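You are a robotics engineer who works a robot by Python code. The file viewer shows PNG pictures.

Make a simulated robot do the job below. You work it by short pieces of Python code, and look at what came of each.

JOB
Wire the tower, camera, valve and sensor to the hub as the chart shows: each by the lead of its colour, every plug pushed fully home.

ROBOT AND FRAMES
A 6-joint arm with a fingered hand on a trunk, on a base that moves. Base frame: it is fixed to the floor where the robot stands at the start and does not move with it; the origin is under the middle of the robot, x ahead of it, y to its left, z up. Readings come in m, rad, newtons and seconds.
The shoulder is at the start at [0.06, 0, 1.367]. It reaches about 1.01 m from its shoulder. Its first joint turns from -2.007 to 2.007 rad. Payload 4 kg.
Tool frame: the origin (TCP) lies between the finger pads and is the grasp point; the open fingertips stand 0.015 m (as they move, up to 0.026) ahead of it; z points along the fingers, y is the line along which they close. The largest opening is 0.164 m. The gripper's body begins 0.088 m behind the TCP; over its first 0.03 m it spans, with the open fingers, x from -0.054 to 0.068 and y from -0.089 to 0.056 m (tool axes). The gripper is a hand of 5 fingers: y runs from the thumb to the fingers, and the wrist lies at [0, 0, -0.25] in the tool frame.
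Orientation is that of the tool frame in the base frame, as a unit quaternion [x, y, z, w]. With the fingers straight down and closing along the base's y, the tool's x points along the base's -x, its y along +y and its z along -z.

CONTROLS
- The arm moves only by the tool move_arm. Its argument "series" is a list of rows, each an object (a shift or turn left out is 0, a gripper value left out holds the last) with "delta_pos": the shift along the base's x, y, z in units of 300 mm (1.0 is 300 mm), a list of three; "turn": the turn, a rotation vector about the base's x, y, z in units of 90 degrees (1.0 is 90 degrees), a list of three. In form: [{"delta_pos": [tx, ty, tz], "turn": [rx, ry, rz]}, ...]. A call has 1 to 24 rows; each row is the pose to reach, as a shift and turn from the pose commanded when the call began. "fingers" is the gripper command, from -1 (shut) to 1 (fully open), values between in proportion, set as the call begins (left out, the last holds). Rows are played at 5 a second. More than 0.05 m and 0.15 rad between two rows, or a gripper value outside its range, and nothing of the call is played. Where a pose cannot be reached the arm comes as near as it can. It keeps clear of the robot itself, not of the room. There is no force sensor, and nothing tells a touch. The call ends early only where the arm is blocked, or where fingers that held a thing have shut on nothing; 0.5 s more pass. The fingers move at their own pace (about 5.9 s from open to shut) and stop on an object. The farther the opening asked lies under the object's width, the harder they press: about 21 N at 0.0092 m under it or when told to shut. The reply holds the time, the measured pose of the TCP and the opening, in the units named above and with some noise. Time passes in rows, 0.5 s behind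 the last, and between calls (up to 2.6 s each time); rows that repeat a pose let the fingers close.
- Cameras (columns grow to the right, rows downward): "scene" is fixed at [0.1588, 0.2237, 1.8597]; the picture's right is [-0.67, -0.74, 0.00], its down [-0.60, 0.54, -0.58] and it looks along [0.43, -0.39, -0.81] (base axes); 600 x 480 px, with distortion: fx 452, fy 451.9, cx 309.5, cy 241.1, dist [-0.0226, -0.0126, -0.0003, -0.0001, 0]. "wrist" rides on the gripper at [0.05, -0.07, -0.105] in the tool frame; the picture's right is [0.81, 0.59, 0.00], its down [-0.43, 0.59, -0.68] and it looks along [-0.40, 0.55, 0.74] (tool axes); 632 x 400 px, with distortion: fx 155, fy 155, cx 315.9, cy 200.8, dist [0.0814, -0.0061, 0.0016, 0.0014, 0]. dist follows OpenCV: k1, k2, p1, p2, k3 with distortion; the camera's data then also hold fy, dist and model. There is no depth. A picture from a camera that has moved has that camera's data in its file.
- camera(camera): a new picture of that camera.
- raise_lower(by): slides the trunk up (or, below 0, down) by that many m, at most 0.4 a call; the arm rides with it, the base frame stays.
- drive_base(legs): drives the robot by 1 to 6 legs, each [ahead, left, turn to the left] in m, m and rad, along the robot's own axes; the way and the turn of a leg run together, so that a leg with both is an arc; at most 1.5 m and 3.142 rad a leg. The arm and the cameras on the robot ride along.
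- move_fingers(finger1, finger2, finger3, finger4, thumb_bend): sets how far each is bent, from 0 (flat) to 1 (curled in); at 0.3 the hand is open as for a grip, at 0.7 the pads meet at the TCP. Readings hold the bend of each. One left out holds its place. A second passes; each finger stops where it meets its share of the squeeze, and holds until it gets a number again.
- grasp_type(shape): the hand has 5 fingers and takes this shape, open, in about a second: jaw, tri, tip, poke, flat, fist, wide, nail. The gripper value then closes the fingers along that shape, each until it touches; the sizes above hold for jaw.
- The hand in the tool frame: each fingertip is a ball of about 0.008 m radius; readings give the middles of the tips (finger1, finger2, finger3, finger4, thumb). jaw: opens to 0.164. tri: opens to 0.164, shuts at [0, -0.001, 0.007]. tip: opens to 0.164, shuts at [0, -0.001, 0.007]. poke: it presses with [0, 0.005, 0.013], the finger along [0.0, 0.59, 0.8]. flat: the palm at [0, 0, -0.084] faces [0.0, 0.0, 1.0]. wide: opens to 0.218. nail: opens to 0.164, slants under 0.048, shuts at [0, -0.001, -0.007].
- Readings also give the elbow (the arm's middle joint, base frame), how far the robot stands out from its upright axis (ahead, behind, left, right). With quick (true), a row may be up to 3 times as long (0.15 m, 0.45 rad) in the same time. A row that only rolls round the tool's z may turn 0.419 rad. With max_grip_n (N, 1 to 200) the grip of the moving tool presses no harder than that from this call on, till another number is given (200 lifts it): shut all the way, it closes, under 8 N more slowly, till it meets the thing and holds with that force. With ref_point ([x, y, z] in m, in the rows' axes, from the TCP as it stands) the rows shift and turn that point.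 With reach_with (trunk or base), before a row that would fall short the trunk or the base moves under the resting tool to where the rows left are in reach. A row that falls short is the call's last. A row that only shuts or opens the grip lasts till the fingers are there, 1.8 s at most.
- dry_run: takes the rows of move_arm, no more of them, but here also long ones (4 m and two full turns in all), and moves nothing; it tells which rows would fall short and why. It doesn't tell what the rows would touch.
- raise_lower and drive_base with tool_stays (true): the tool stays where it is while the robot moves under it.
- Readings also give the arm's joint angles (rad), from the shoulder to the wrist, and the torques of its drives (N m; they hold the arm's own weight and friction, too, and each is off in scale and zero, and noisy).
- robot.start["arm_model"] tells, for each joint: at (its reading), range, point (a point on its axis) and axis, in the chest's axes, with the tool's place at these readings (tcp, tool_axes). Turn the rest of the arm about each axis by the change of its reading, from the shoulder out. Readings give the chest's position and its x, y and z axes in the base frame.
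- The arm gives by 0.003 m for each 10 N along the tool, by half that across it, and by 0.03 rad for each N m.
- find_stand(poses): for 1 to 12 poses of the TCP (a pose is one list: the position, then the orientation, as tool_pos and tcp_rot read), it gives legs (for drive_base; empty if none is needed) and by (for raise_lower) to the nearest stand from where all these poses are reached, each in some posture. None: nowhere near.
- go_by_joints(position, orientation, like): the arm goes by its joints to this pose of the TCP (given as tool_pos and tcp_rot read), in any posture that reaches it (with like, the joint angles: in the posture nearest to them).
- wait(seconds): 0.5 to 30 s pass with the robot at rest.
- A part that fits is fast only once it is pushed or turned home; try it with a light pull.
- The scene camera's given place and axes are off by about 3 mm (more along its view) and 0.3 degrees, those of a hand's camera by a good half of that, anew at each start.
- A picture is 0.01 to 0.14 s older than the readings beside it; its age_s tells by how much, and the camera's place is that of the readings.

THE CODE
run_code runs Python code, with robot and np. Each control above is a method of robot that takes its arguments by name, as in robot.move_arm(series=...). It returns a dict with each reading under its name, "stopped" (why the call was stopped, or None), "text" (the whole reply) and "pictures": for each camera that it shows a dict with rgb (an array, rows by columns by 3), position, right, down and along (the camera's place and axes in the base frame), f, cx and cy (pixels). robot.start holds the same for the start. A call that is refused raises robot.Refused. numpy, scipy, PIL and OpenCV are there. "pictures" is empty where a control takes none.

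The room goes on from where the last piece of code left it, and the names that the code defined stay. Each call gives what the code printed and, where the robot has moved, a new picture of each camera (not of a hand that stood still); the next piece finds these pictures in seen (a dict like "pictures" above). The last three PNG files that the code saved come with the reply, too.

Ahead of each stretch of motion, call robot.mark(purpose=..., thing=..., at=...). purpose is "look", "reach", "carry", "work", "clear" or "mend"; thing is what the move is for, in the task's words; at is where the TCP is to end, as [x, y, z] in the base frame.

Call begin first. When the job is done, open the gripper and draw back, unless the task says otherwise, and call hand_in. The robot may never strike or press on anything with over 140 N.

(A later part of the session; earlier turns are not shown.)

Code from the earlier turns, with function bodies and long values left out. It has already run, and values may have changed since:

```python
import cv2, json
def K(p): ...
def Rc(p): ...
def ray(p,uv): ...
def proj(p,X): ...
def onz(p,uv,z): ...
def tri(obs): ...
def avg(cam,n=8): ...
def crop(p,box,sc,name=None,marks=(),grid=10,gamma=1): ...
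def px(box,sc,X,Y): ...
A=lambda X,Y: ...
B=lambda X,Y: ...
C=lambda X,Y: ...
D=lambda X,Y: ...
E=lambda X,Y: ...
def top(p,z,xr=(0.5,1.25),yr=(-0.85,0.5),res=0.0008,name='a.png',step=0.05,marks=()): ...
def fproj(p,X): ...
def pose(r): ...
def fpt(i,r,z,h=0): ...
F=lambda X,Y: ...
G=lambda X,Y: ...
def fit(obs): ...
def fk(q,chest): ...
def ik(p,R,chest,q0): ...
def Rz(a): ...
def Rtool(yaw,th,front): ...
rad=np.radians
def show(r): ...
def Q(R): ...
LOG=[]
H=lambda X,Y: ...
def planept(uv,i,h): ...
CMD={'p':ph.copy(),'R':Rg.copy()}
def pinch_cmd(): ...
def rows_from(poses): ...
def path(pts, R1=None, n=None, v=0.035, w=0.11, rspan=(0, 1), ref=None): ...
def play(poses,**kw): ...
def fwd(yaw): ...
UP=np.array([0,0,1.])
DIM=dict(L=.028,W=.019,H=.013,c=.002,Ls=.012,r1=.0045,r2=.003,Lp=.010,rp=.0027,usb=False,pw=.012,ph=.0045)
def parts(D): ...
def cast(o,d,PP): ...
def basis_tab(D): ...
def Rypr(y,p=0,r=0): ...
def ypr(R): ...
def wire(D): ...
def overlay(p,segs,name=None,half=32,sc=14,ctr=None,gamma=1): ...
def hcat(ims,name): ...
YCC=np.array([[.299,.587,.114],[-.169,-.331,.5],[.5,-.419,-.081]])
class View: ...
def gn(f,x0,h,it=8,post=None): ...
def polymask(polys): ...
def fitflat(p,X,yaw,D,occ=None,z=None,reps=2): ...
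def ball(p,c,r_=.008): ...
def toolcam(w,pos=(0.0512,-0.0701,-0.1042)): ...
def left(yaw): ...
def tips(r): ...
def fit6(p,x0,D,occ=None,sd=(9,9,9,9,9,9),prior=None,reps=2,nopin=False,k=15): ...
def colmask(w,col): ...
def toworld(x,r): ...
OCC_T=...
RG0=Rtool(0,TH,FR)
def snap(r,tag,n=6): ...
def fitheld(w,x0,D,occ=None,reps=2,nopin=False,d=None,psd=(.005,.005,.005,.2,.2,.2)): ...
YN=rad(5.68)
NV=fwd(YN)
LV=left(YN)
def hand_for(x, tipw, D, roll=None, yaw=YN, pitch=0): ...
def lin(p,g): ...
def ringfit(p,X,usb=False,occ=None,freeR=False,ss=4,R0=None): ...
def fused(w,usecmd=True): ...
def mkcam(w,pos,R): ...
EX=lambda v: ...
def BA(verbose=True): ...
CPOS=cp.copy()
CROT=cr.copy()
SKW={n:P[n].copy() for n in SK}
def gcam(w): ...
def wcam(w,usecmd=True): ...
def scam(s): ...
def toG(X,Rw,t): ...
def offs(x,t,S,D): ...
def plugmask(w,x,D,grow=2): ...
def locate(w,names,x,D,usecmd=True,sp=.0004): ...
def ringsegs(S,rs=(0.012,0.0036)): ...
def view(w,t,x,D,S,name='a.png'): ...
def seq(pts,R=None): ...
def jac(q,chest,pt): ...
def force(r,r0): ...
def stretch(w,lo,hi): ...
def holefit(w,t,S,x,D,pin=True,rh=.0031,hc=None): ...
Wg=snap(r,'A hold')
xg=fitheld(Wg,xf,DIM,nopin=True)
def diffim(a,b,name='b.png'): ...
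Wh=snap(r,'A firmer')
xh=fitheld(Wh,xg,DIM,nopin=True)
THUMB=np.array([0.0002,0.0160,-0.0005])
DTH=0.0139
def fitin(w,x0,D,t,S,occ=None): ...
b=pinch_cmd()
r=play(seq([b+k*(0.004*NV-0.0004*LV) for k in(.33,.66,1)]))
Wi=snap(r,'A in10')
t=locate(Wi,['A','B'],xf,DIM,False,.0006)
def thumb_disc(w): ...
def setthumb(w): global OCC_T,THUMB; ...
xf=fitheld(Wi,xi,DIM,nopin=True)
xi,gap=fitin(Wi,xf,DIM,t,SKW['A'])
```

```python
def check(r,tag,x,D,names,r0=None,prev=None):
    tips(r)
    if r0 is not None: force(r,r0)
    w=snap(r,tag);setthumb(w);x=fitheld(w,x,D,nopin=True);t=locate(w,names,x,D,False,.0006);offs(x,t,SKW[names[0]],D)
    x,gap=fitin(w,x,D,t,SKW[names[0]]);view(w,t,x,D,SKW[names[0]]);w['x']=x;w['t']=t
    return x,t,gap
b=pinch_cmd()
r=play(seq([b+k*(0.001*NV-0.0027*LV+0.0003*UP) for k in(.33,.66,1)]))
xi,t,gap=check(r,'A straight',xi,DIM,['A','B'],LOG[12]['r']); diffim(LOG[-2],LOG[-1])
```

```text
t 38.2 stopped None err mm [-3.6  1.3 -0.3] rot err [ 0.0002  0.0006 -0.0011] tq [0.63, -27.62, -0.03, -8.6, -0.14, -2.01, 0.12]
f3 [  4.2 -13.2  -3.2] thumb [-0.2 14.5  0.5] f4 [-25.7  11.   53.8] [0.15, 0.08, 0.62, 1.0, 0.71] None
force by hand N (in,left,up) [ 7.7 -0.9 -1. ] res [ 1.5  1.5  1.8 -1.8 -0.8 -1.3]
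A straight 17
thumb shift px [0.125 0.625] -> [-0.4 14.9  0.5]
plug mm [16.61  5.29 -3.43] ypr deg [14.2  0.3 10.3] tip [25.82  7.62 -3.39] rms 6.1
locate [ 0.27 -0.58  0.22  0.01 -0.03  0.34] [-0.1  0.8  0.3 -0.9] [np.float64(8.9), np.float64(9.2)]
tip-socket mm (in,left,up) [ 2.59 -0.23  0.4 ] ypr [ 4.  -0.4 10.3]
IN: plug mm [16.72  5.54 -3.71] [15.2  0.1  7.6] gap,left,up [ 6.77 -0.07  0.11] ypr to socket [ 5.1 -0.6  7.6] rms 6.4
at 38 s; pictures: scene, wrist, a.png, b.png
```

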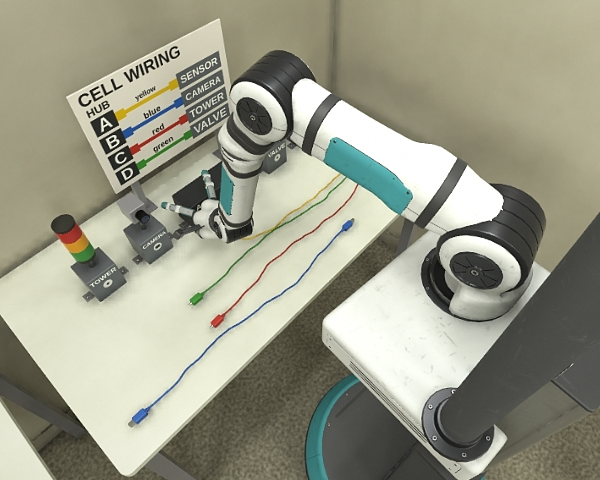

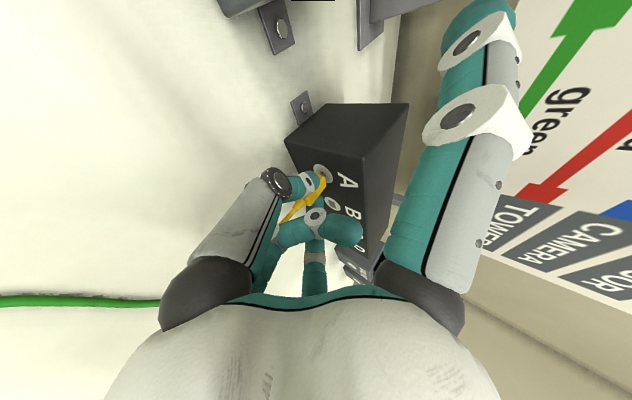

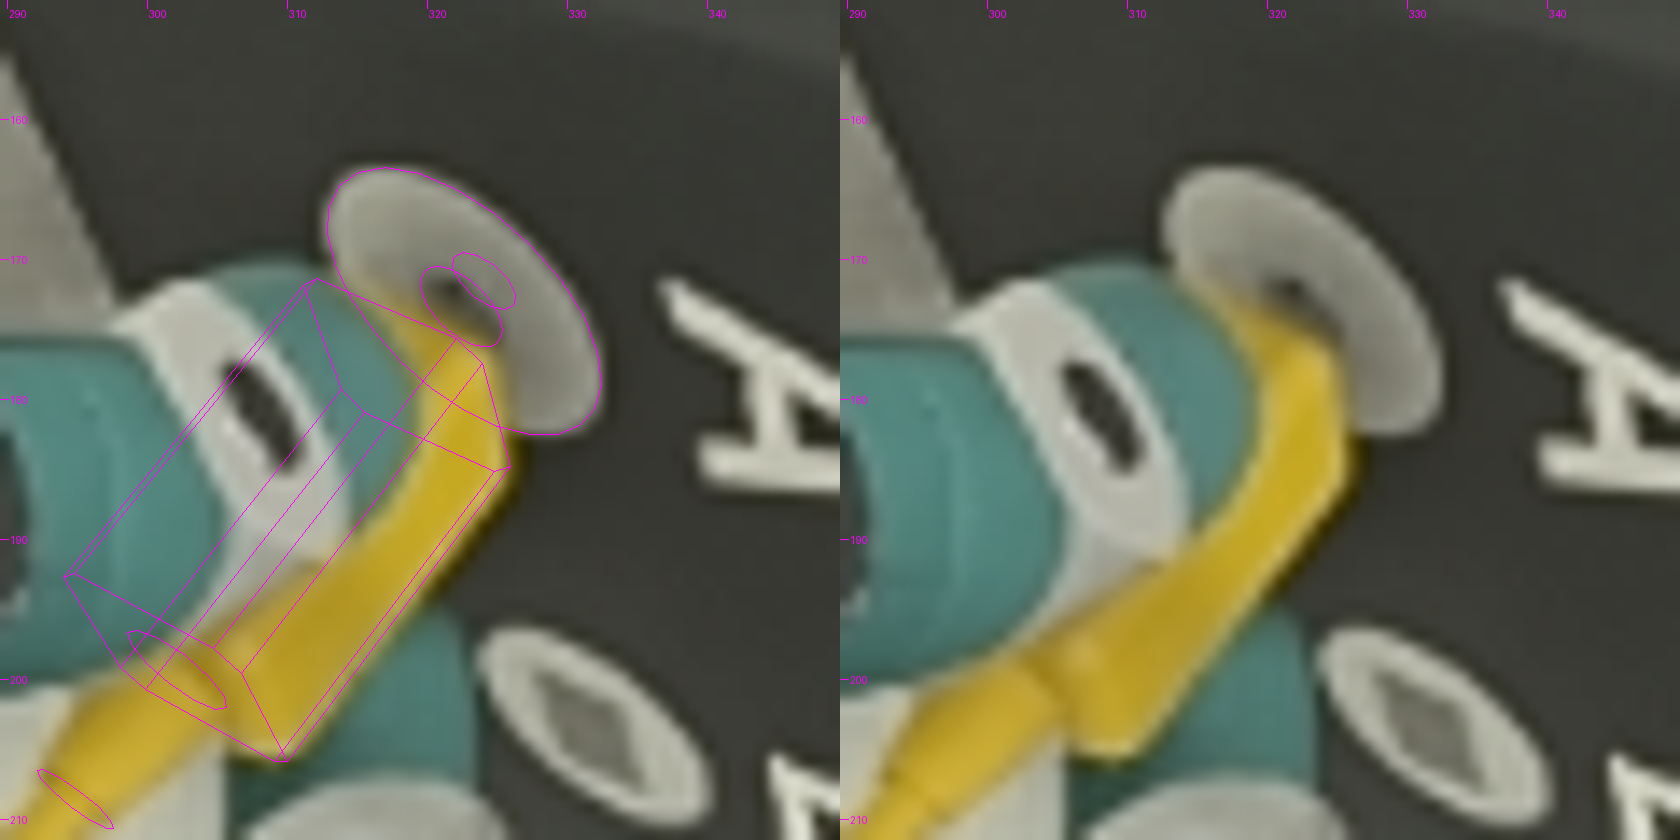

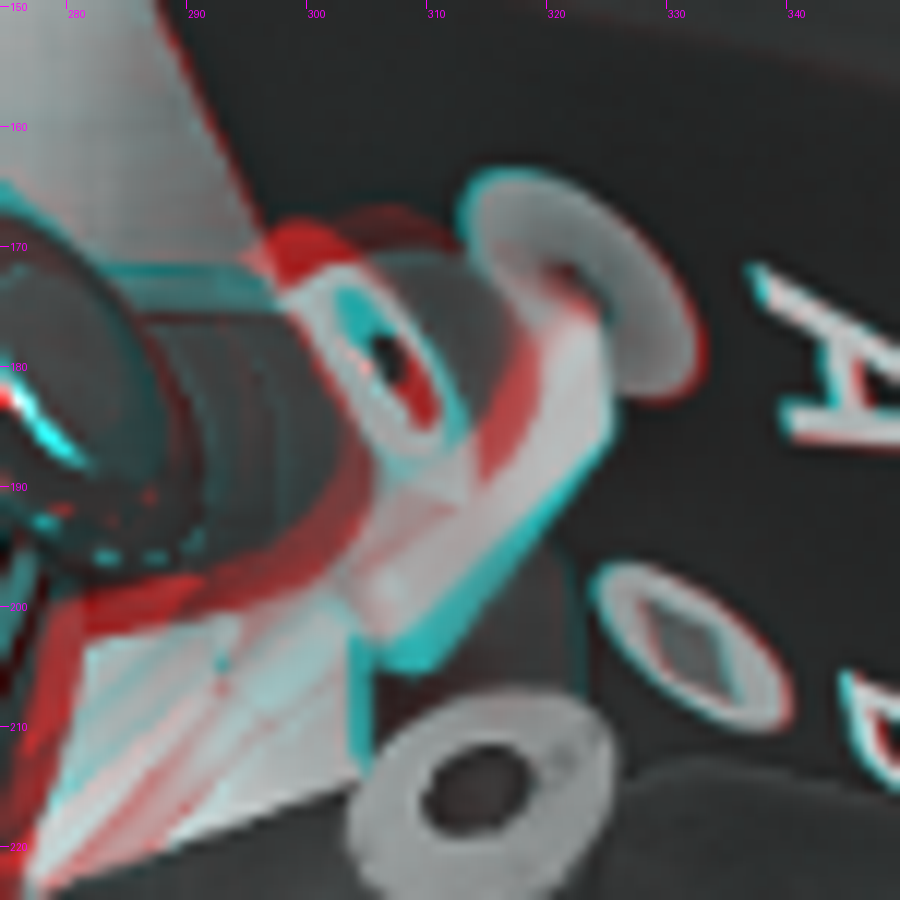

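```python
b=pinch_cmd()
r=play(seq([b+0.0012*LV+0.0005*NV,b+0.002*LV+0.0015*NV,b+0.002*LV+0.003*NV]))
xi,t,gap=check(r,'A push3',xi,DIM,['A','B'],LOG[12]['r']); diffim(LOG[-2],LOG[-1])
```

```text
t 38.9 stopped None err mm [-4.9 -0.1 -2. ] rot err [-0.0046  0.0045 -0.0017] tq [0.42, -28.0, 0.08, -10.37, -0.23, -2.14, 0.06]
f3 [  3.7 -13.9  -2.7] thumb [-0.4 12.6  1.6] f4 [-25.7  11.   53.8] [0.15, 0.08, 0.61, 1.0, 0.7] None
force by hand N (in,left,up) [11.8 -0.9 -3.6] res [ 2.6  1.9  2.9 -2.9 -1.2 -0.3]
A push3 18
thumb shift px [1.125 1.875] -> [-0.2 13.7  1.1]
plug mm [16.41  3.63 -3.14] ypr deg [11.9  1.4 14.6] tip [25.7   5.59 -2.91] rms 5.9
locate [ 0.52 -0.68  0.77 -0.01 -0.1   0.21] [ 0.2  0.6  0.2 -0.6] [np.float64(8.6), np.float64(8.8)]
tip-socket mm (in,left,up) [ 3.23 -0.99 -0.31] ypr [ 1.8  0.5 14.4]
IN: plug mm [16.02  4.24 -2.85] [14.7  2.8 15. ] gap,left,up [ 6.56 -0.09  0.12] ypr to socket [ 4.5  1.9 14.9] rms 6.0
at 39 s; pictures: scene, wrist, a.png, b.png
```

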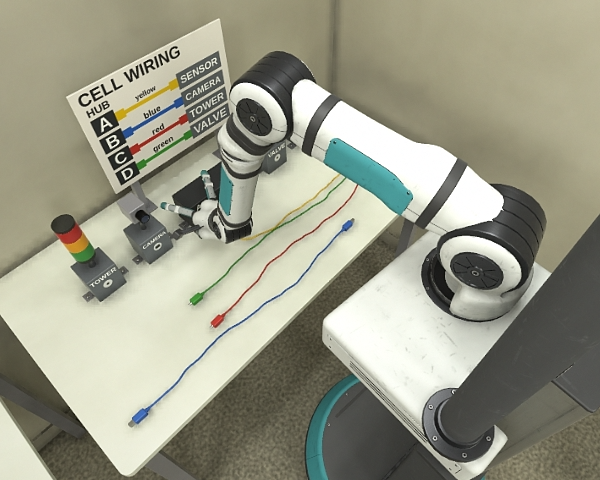

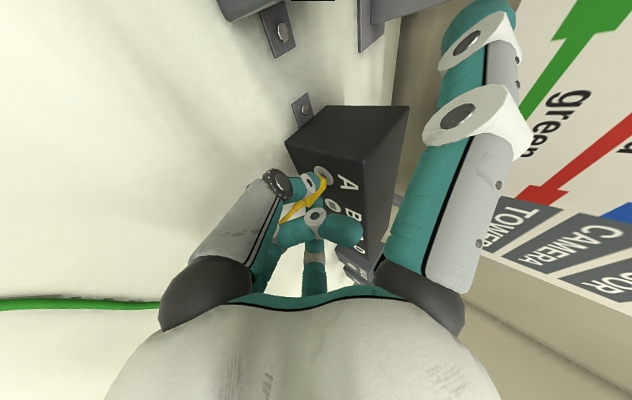

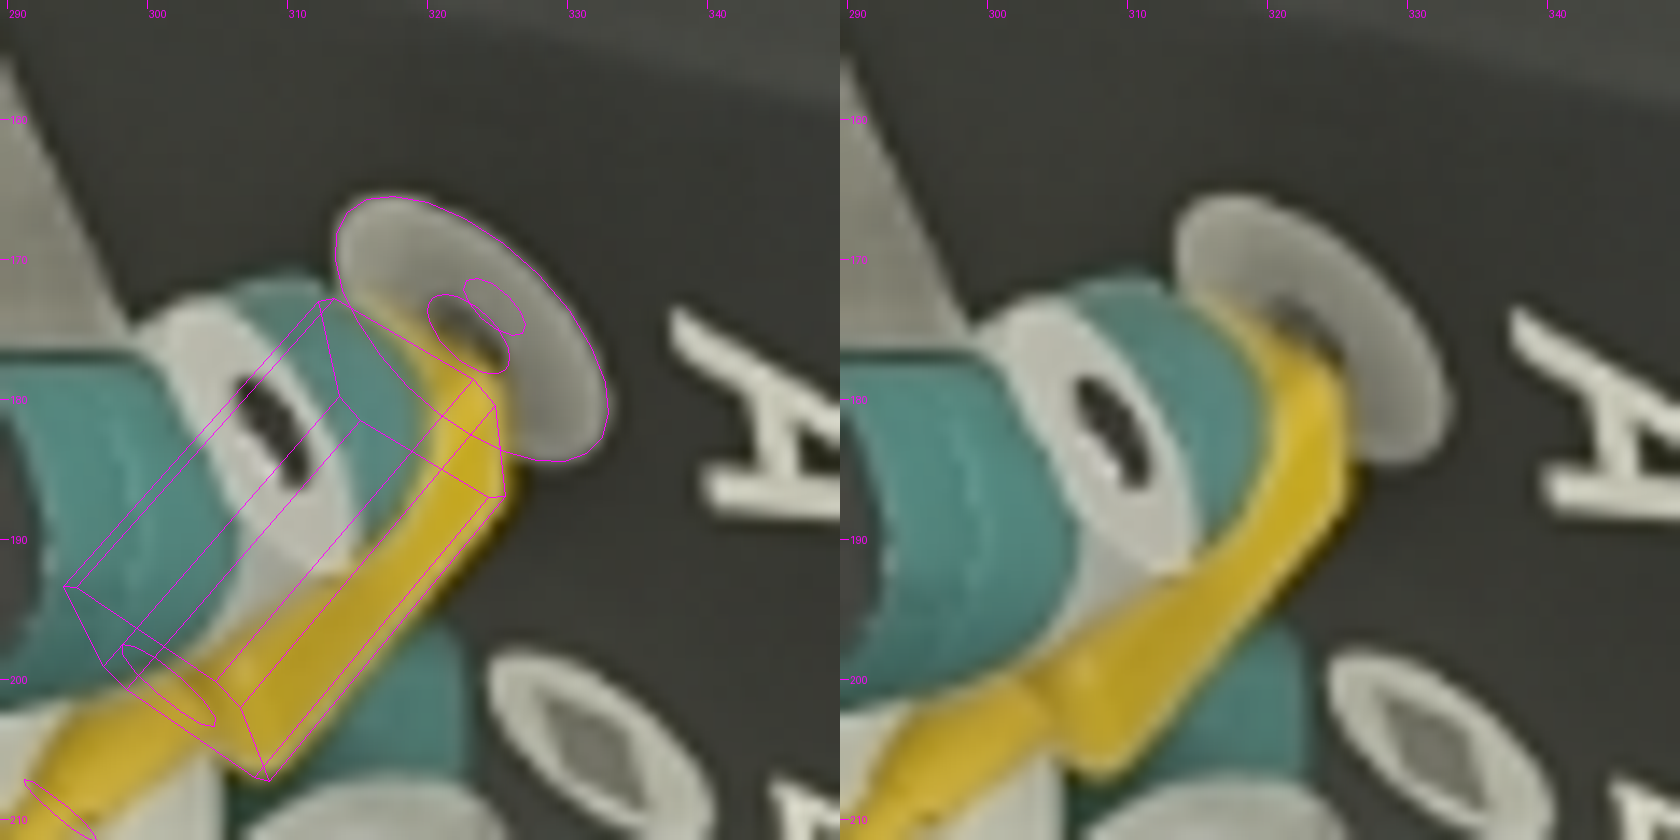

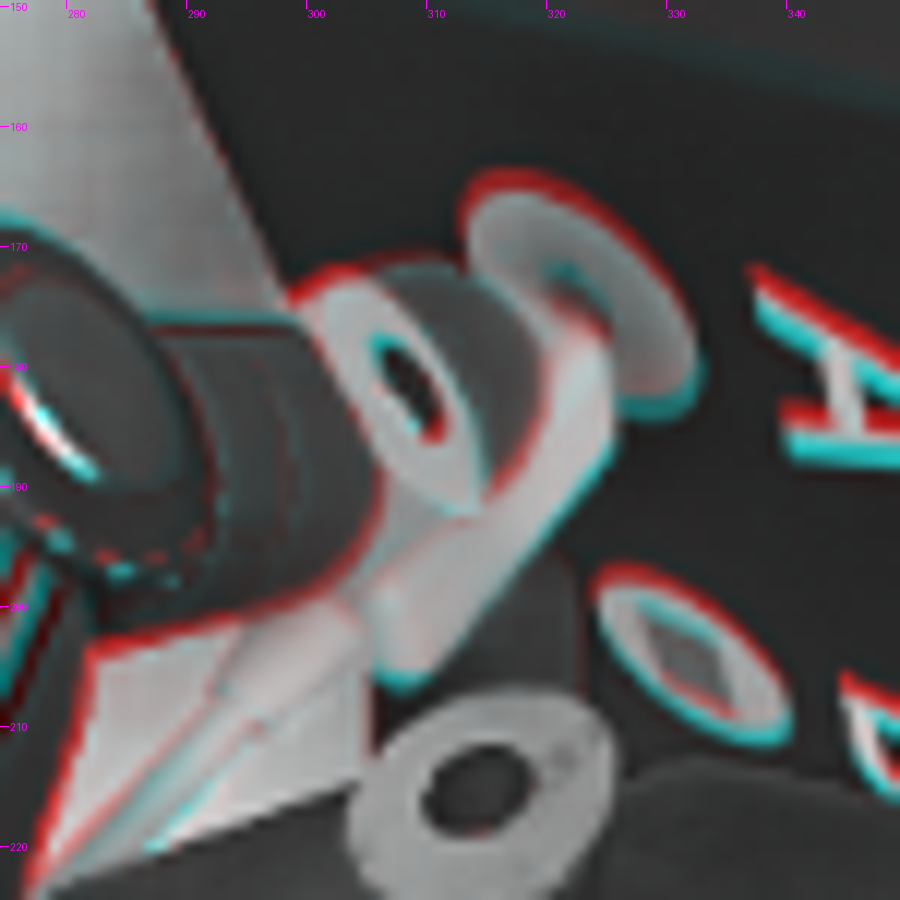

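```python
def about(c,rv,shift,n):
    out=[]
    for k in np.arange(1,n+1)/n:
        Rk=EX(np.array(rv)*k);out.append((c+Rk@(CMD['p']-c)+k*shift,Rk@CMD['R']))
    return out
r=play(about(SKW['A'],-rad(12)*NV,0.0013*LV+0.0004*UP,4))
xi,t,gap=check(r,'A twist',xi,DIM,['A','B'],LOG[12]['r']); diffim(LOG[-2],LOG[-1])
```

```text
t 40.2 stopped None err mm [-4.6 -1.1 -0.1] rot err [0.     0.0064 0.0004] tq [0.86, -27.86, 0.12, -9.44, -0.53, -1.76, 0.03]
f3 [  2.7 -13.4  -4.7] thumb [-1.7 12.4  1.8] f4 [-25.7  11.   53.8] [0.15, 0.08, 0.61, 1.0, 0.71] None
force by hand N (in,left,up) [ 9.9 -0.9 -2.3] res [ 1.2  1.9  2.6 -2.2 -0.9  0.2]
A twist 19
thumb shift px [1.875 3.125] -> [-0.3 12.7  1.9]
plug mm [15.66  2.99 -3.55] ypr deg [11.9  0.8 24.5] tip [24.96  4.94 -3.42] rms 6.3
locate [ 0.28 -0.07 -0.69  0.53  0.11  0.24] [ 0.4  0.8 -0.6 -1.2] [np.float64(7.6), np.float64(24.8)]
tip-socket mm (in,left,up) [ 3.65 -0.01  0.57] ypr [ 1.8 -0.6 12.6]
IN: plug mm [15.94  3.21 -3.93] [12.2 -0.1 22.5] gap,left,up [ 5.55 -0.03  0.1 ] ypr to socket [ 2.  -1.5 10.6] rms 6.5
at 40 s; pictures: scene, wrist, a.png, b.png
```

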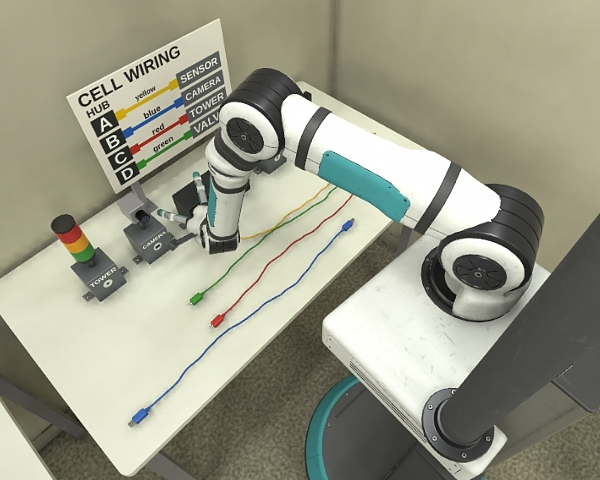

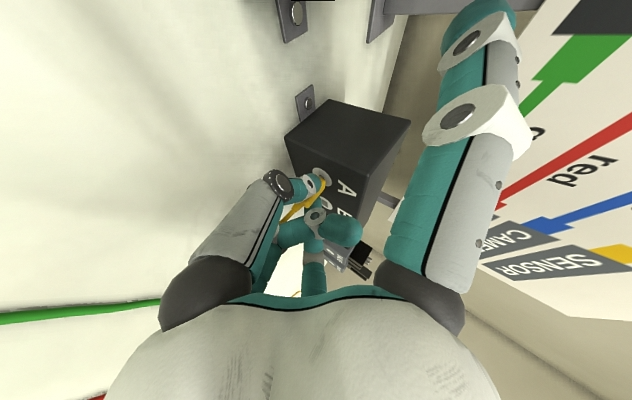

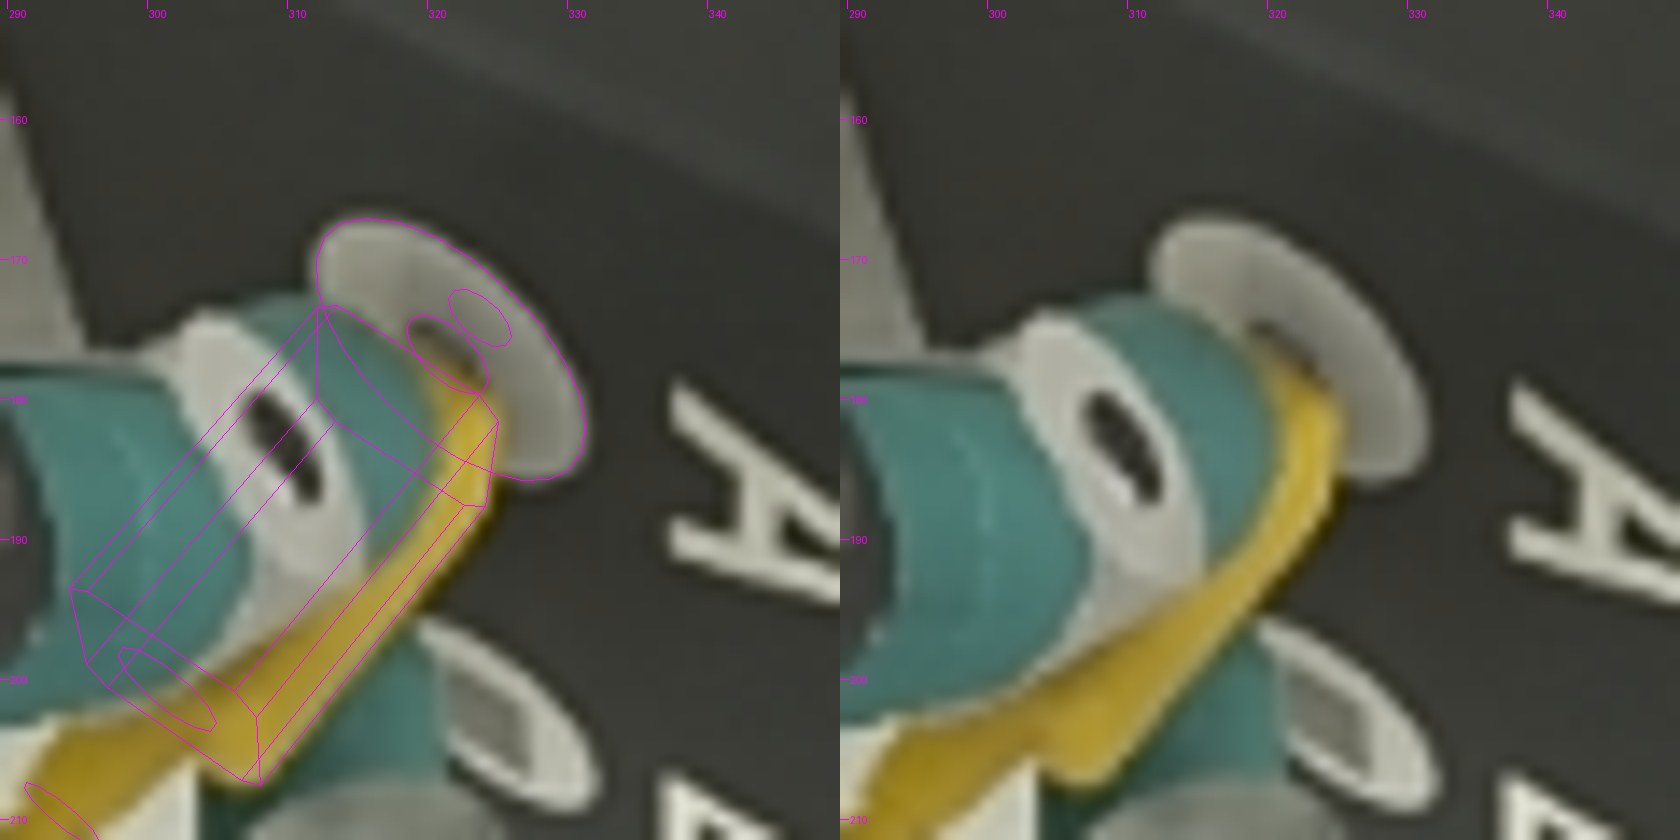

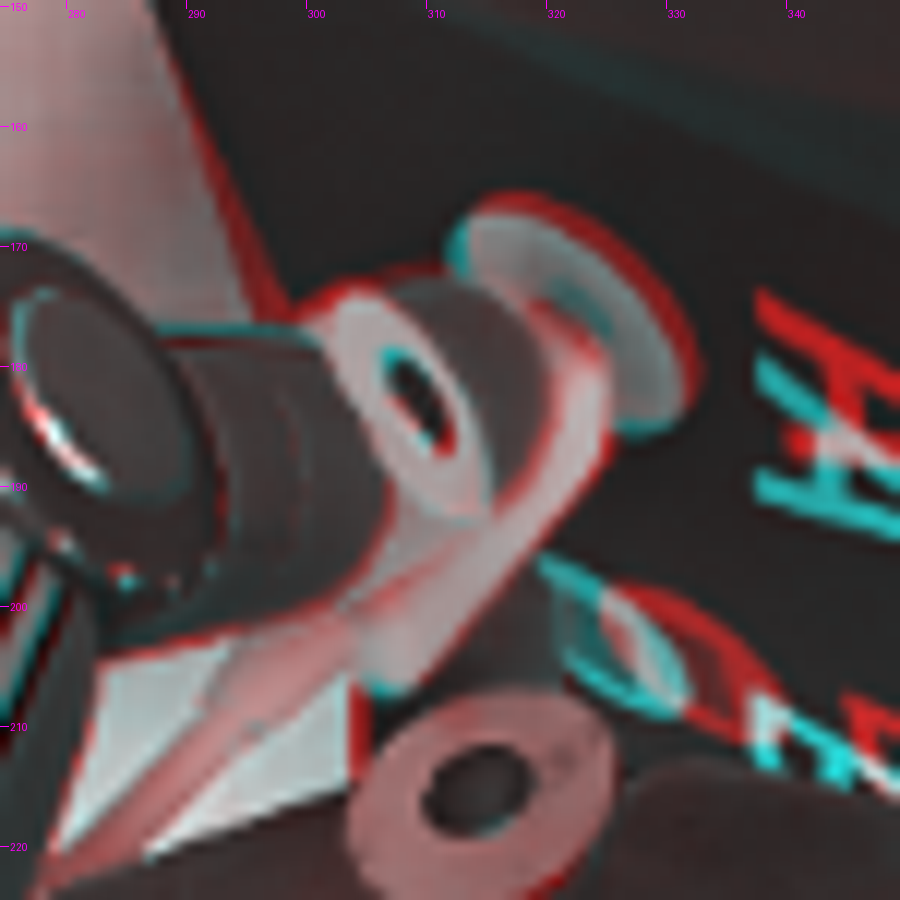

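```python
b=pinch_cmd()
r=play(seq([b+k*(0.004*NV+0.0004*LV) for k in(.5,1)]))
xi,t,gap=check(r,'A push4',xi,DIM,['A'],LOG[12]['r']); diffim(LOG[-2],LOG[-1])
```

```text
t 40.7 stopped None err mm [-4.2 -0.6 -0.7] rot err [0.     0.0064 0.0004] tq [0.7, -29.01, -0.18, -9.82, -0.68, -1.85, 0.01]
f3 [  2.1 -14.4  -5.9] thumb [-0.4 12.3  3.3] f4 [-25.7  11.   53.8] [0.15, 0.08, 0.6, 1.0, 0.71] None
force by hand N (in,left,up) [10.3 -0.3 -1.7] res [ 0.7  2.7  2.3 -2.1 -1.2  0.5]
A push4 20
thumb shift px [2.    3.375] -> [-0.4 12.6  2. ]
plug mm [12.63  2.18 -3.43] ypr deg [12.1  0.3 26.7] tip [21.92  4.18 -3.38] rms 5.3
locate [-0.7  -0.68  0.25 -0.03  0.01 -0.08] [-0.1  0.3] [np.float64(7.7)]
tip-socket mm (in,left,up) [ 3.54 -0.2   0.71] ypr [ 2.  -1.1 14.7]
IN: plug mm [12.67  2.54 -4.  ] [12.9 -0.3 21.3] gap,left,up [ 5.86 -0.05  0.07] ypr to socket [ 2.6 -1.9  9.3] rms 5.3
at 41 s; pictures: scene, wrist, a.png, b.png
```

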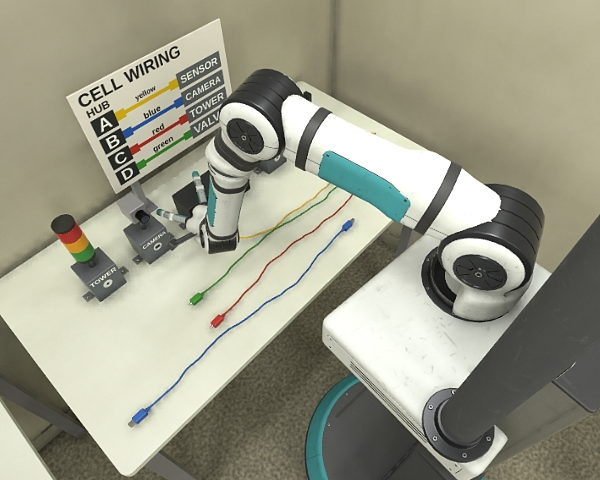

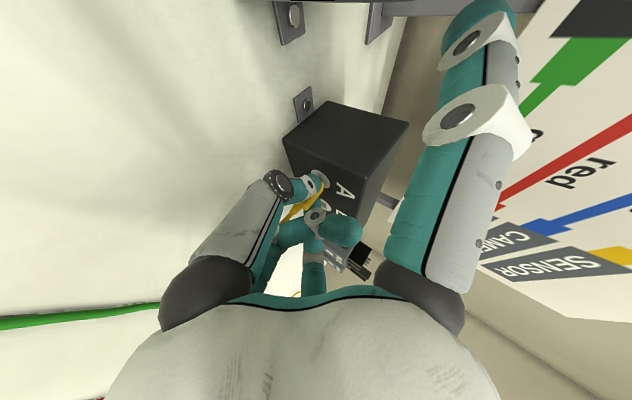

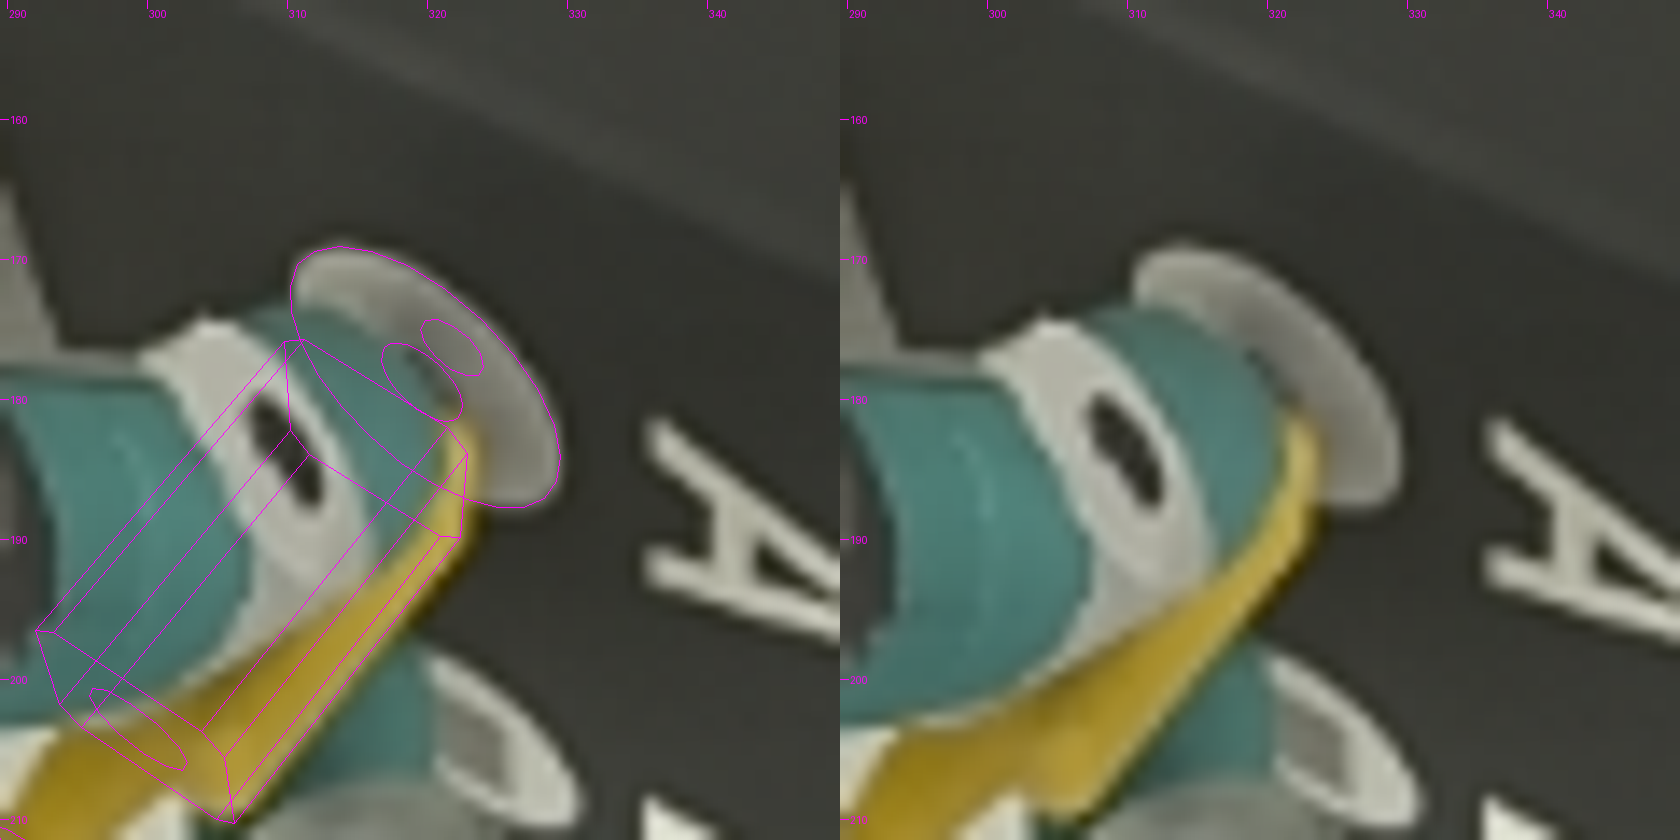

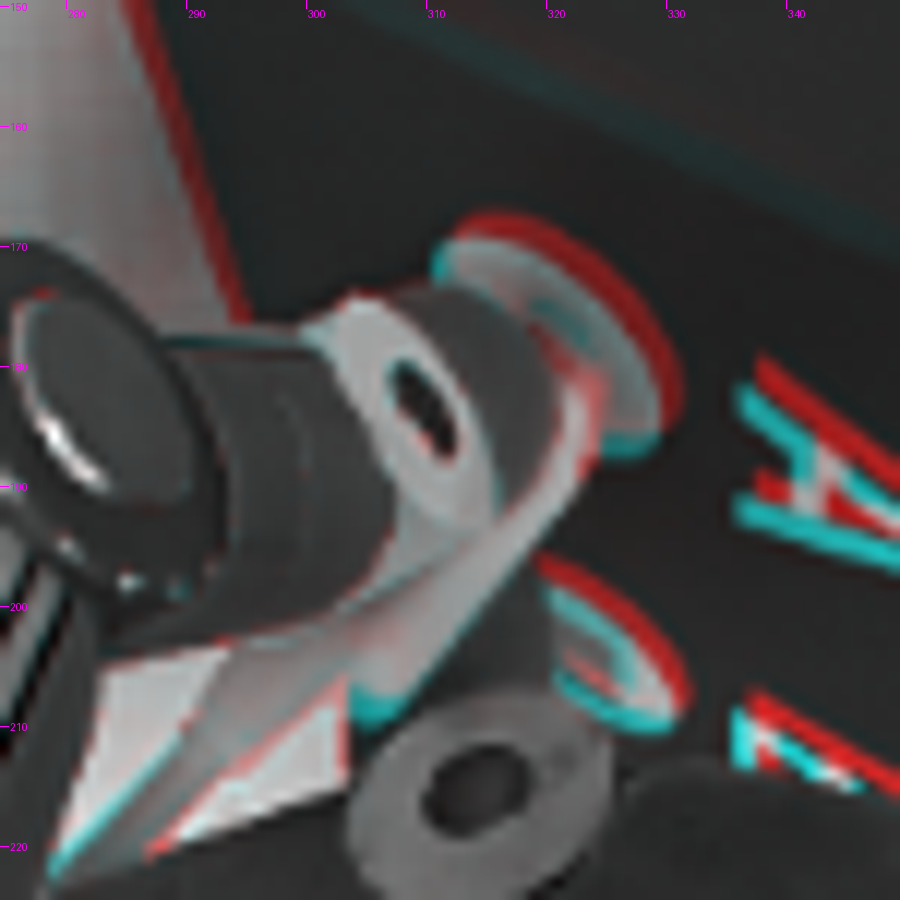

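```python
b=pinch_cmd()
r=play(seq([b+k*(-0.007*NV) for k in(.33,.66,1)]))
xi,t,gap=check(r,'A relax',xi,DIM,['A'],LOG[12]['r']); diffim(LOG[-2],LOG[-1])
```

```text
t 42.2 stopped None err mm [ 0.2  0.9 -0.2] rot err [0.0019 0.0012 0.0046] tq [-0.96, -25.83, -0.16, -4.72, -0.09, -1.13, 0.12]
f3 [  2.4 -13.8  -4.8] thumb [-0.5 12.7  2.1] f4 [-25.7  11.   53.8] [0.15, 0.08, 0.6, 1.0, 0.7] None
force by hand N (in,left,up) [-1.8  1.4  2.9] res [ 0.4  1.   1.1 -0.9 -0.4 -0.8]
A relax 21
thumb shift px [1.875 3.   ] -> [-0.2 12.7  1.8]
plug mm [13.59  3.26 -3.57] ypr deg [15.6  1.3 23.3] tip [22.74  5.81 -3.36] rms 5.3
locate [-0.34 -0.99  1.17 -0.08 -0.09 -0.1 ] [0.3 0.5] [np.float64(7.6)]
tip-socket mm (in,left,up) [2.47 1.75 1.82] ypr [ 5.8 -0.4 11.5]
IN: plug mm [14.26  2.73 -5.02] [11.8 -3.8 18.2] gap,left,up [ 6.44 -0.02  0.08] ypr to socket [ 1.1 -4.6  6.3] rms 5.8
at 42 s; pictures: scene, wrist, a.png, b.png
```

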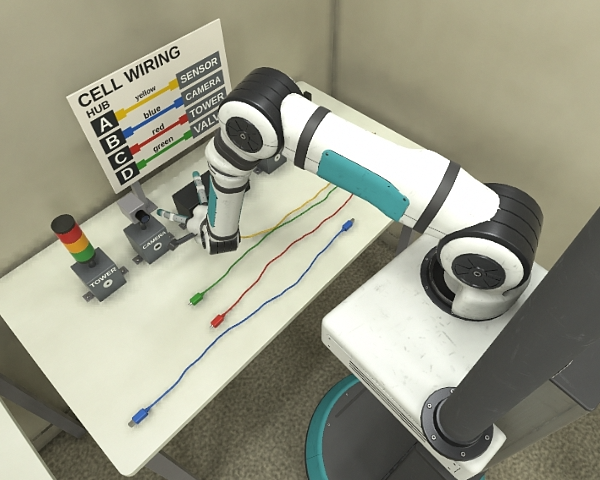

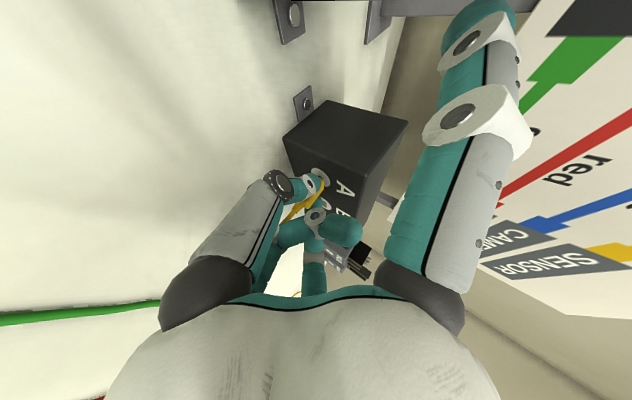

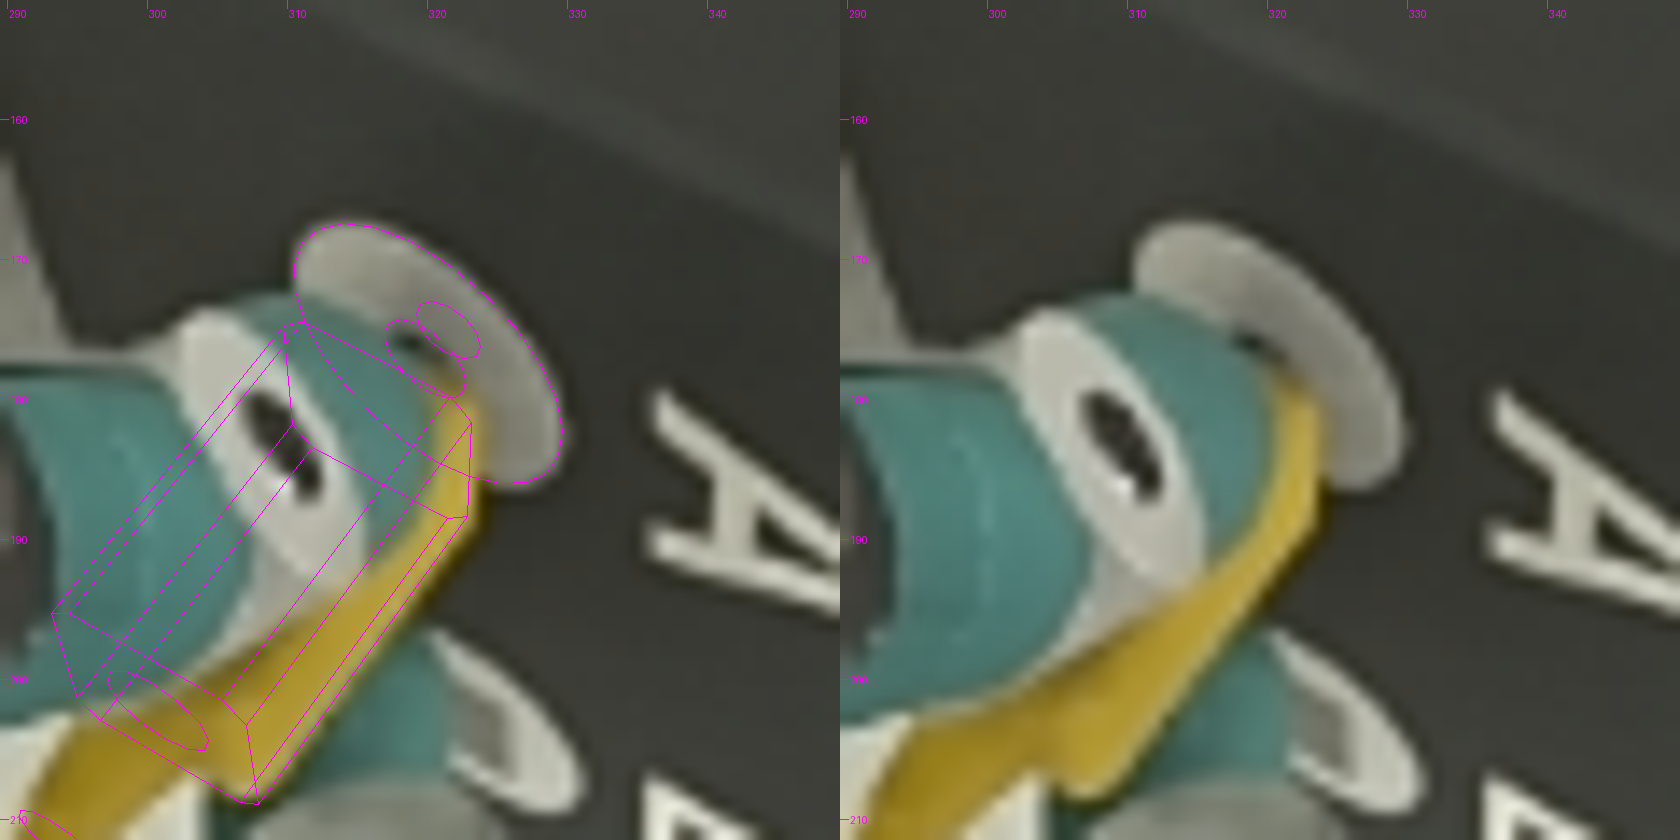

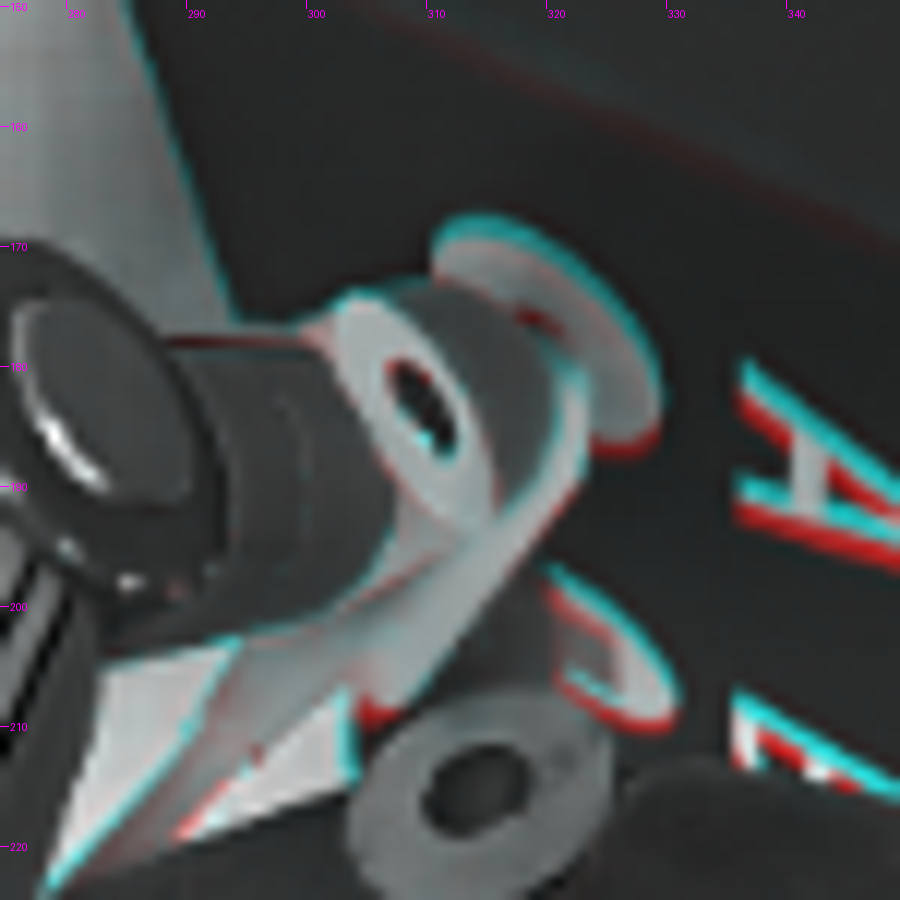

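```python
b=pinch_cmd()
r=play(seq([b+k*(-0.002*NV-0.0007*UP) for k in(.5,1)]))
xi,t,gap=check(r,'A pull',xi,DIM,['A'],LOG[12]['r']); diffim(LOG[-2],LOG[-1])
```

```text
t 42.7 stopped None err mm [1.2 1.  0.3] rot err [0.0009 0.0004 0.0021] tq [-0.86, -24.05, 0.07, -3.38, 0.0, -0.86, 0.17]
f3 [  3.2 -14.5  -4.2] thumb [-0.5 12.7  2.1] f4 [-25.7  11.   53.8] [0.15, 0.08, 0.61, 1.0, 0.7] None
force by hand N (in,left,up) [-3.3  1.4  2.2] res [ 0.  -0.2 -0.1  0.   0.1 -1.4]
A pull 22
thumb shift px [1.75  2.875] -> [-0.3 12.9  1.7]
plug mm [14.53  3.58 -2.93] ypr deg [16.   2.3 22.1] tip [23.66  6.19 -2.56] rms 5.6
locate [-0.03 -0.53  0.82 -0.05 -0.08 -0.05] [0.2 0.2] [np.float64(8.4)]
tip-socket mm (in,left,up) [2.36 2.5  2.19] ypr [ 6.3  0.4 10.3]
IN: plug mm [15.89  2.67 -4.76] [10.7 -3.9 13.9] gap,left,up [ 5.93 -0.05  0.08] ypr to socket [-0.1 -4.5  1.9] rms 6.3
at 43 s; pictures: scene, wrist, a.png, b.png
```

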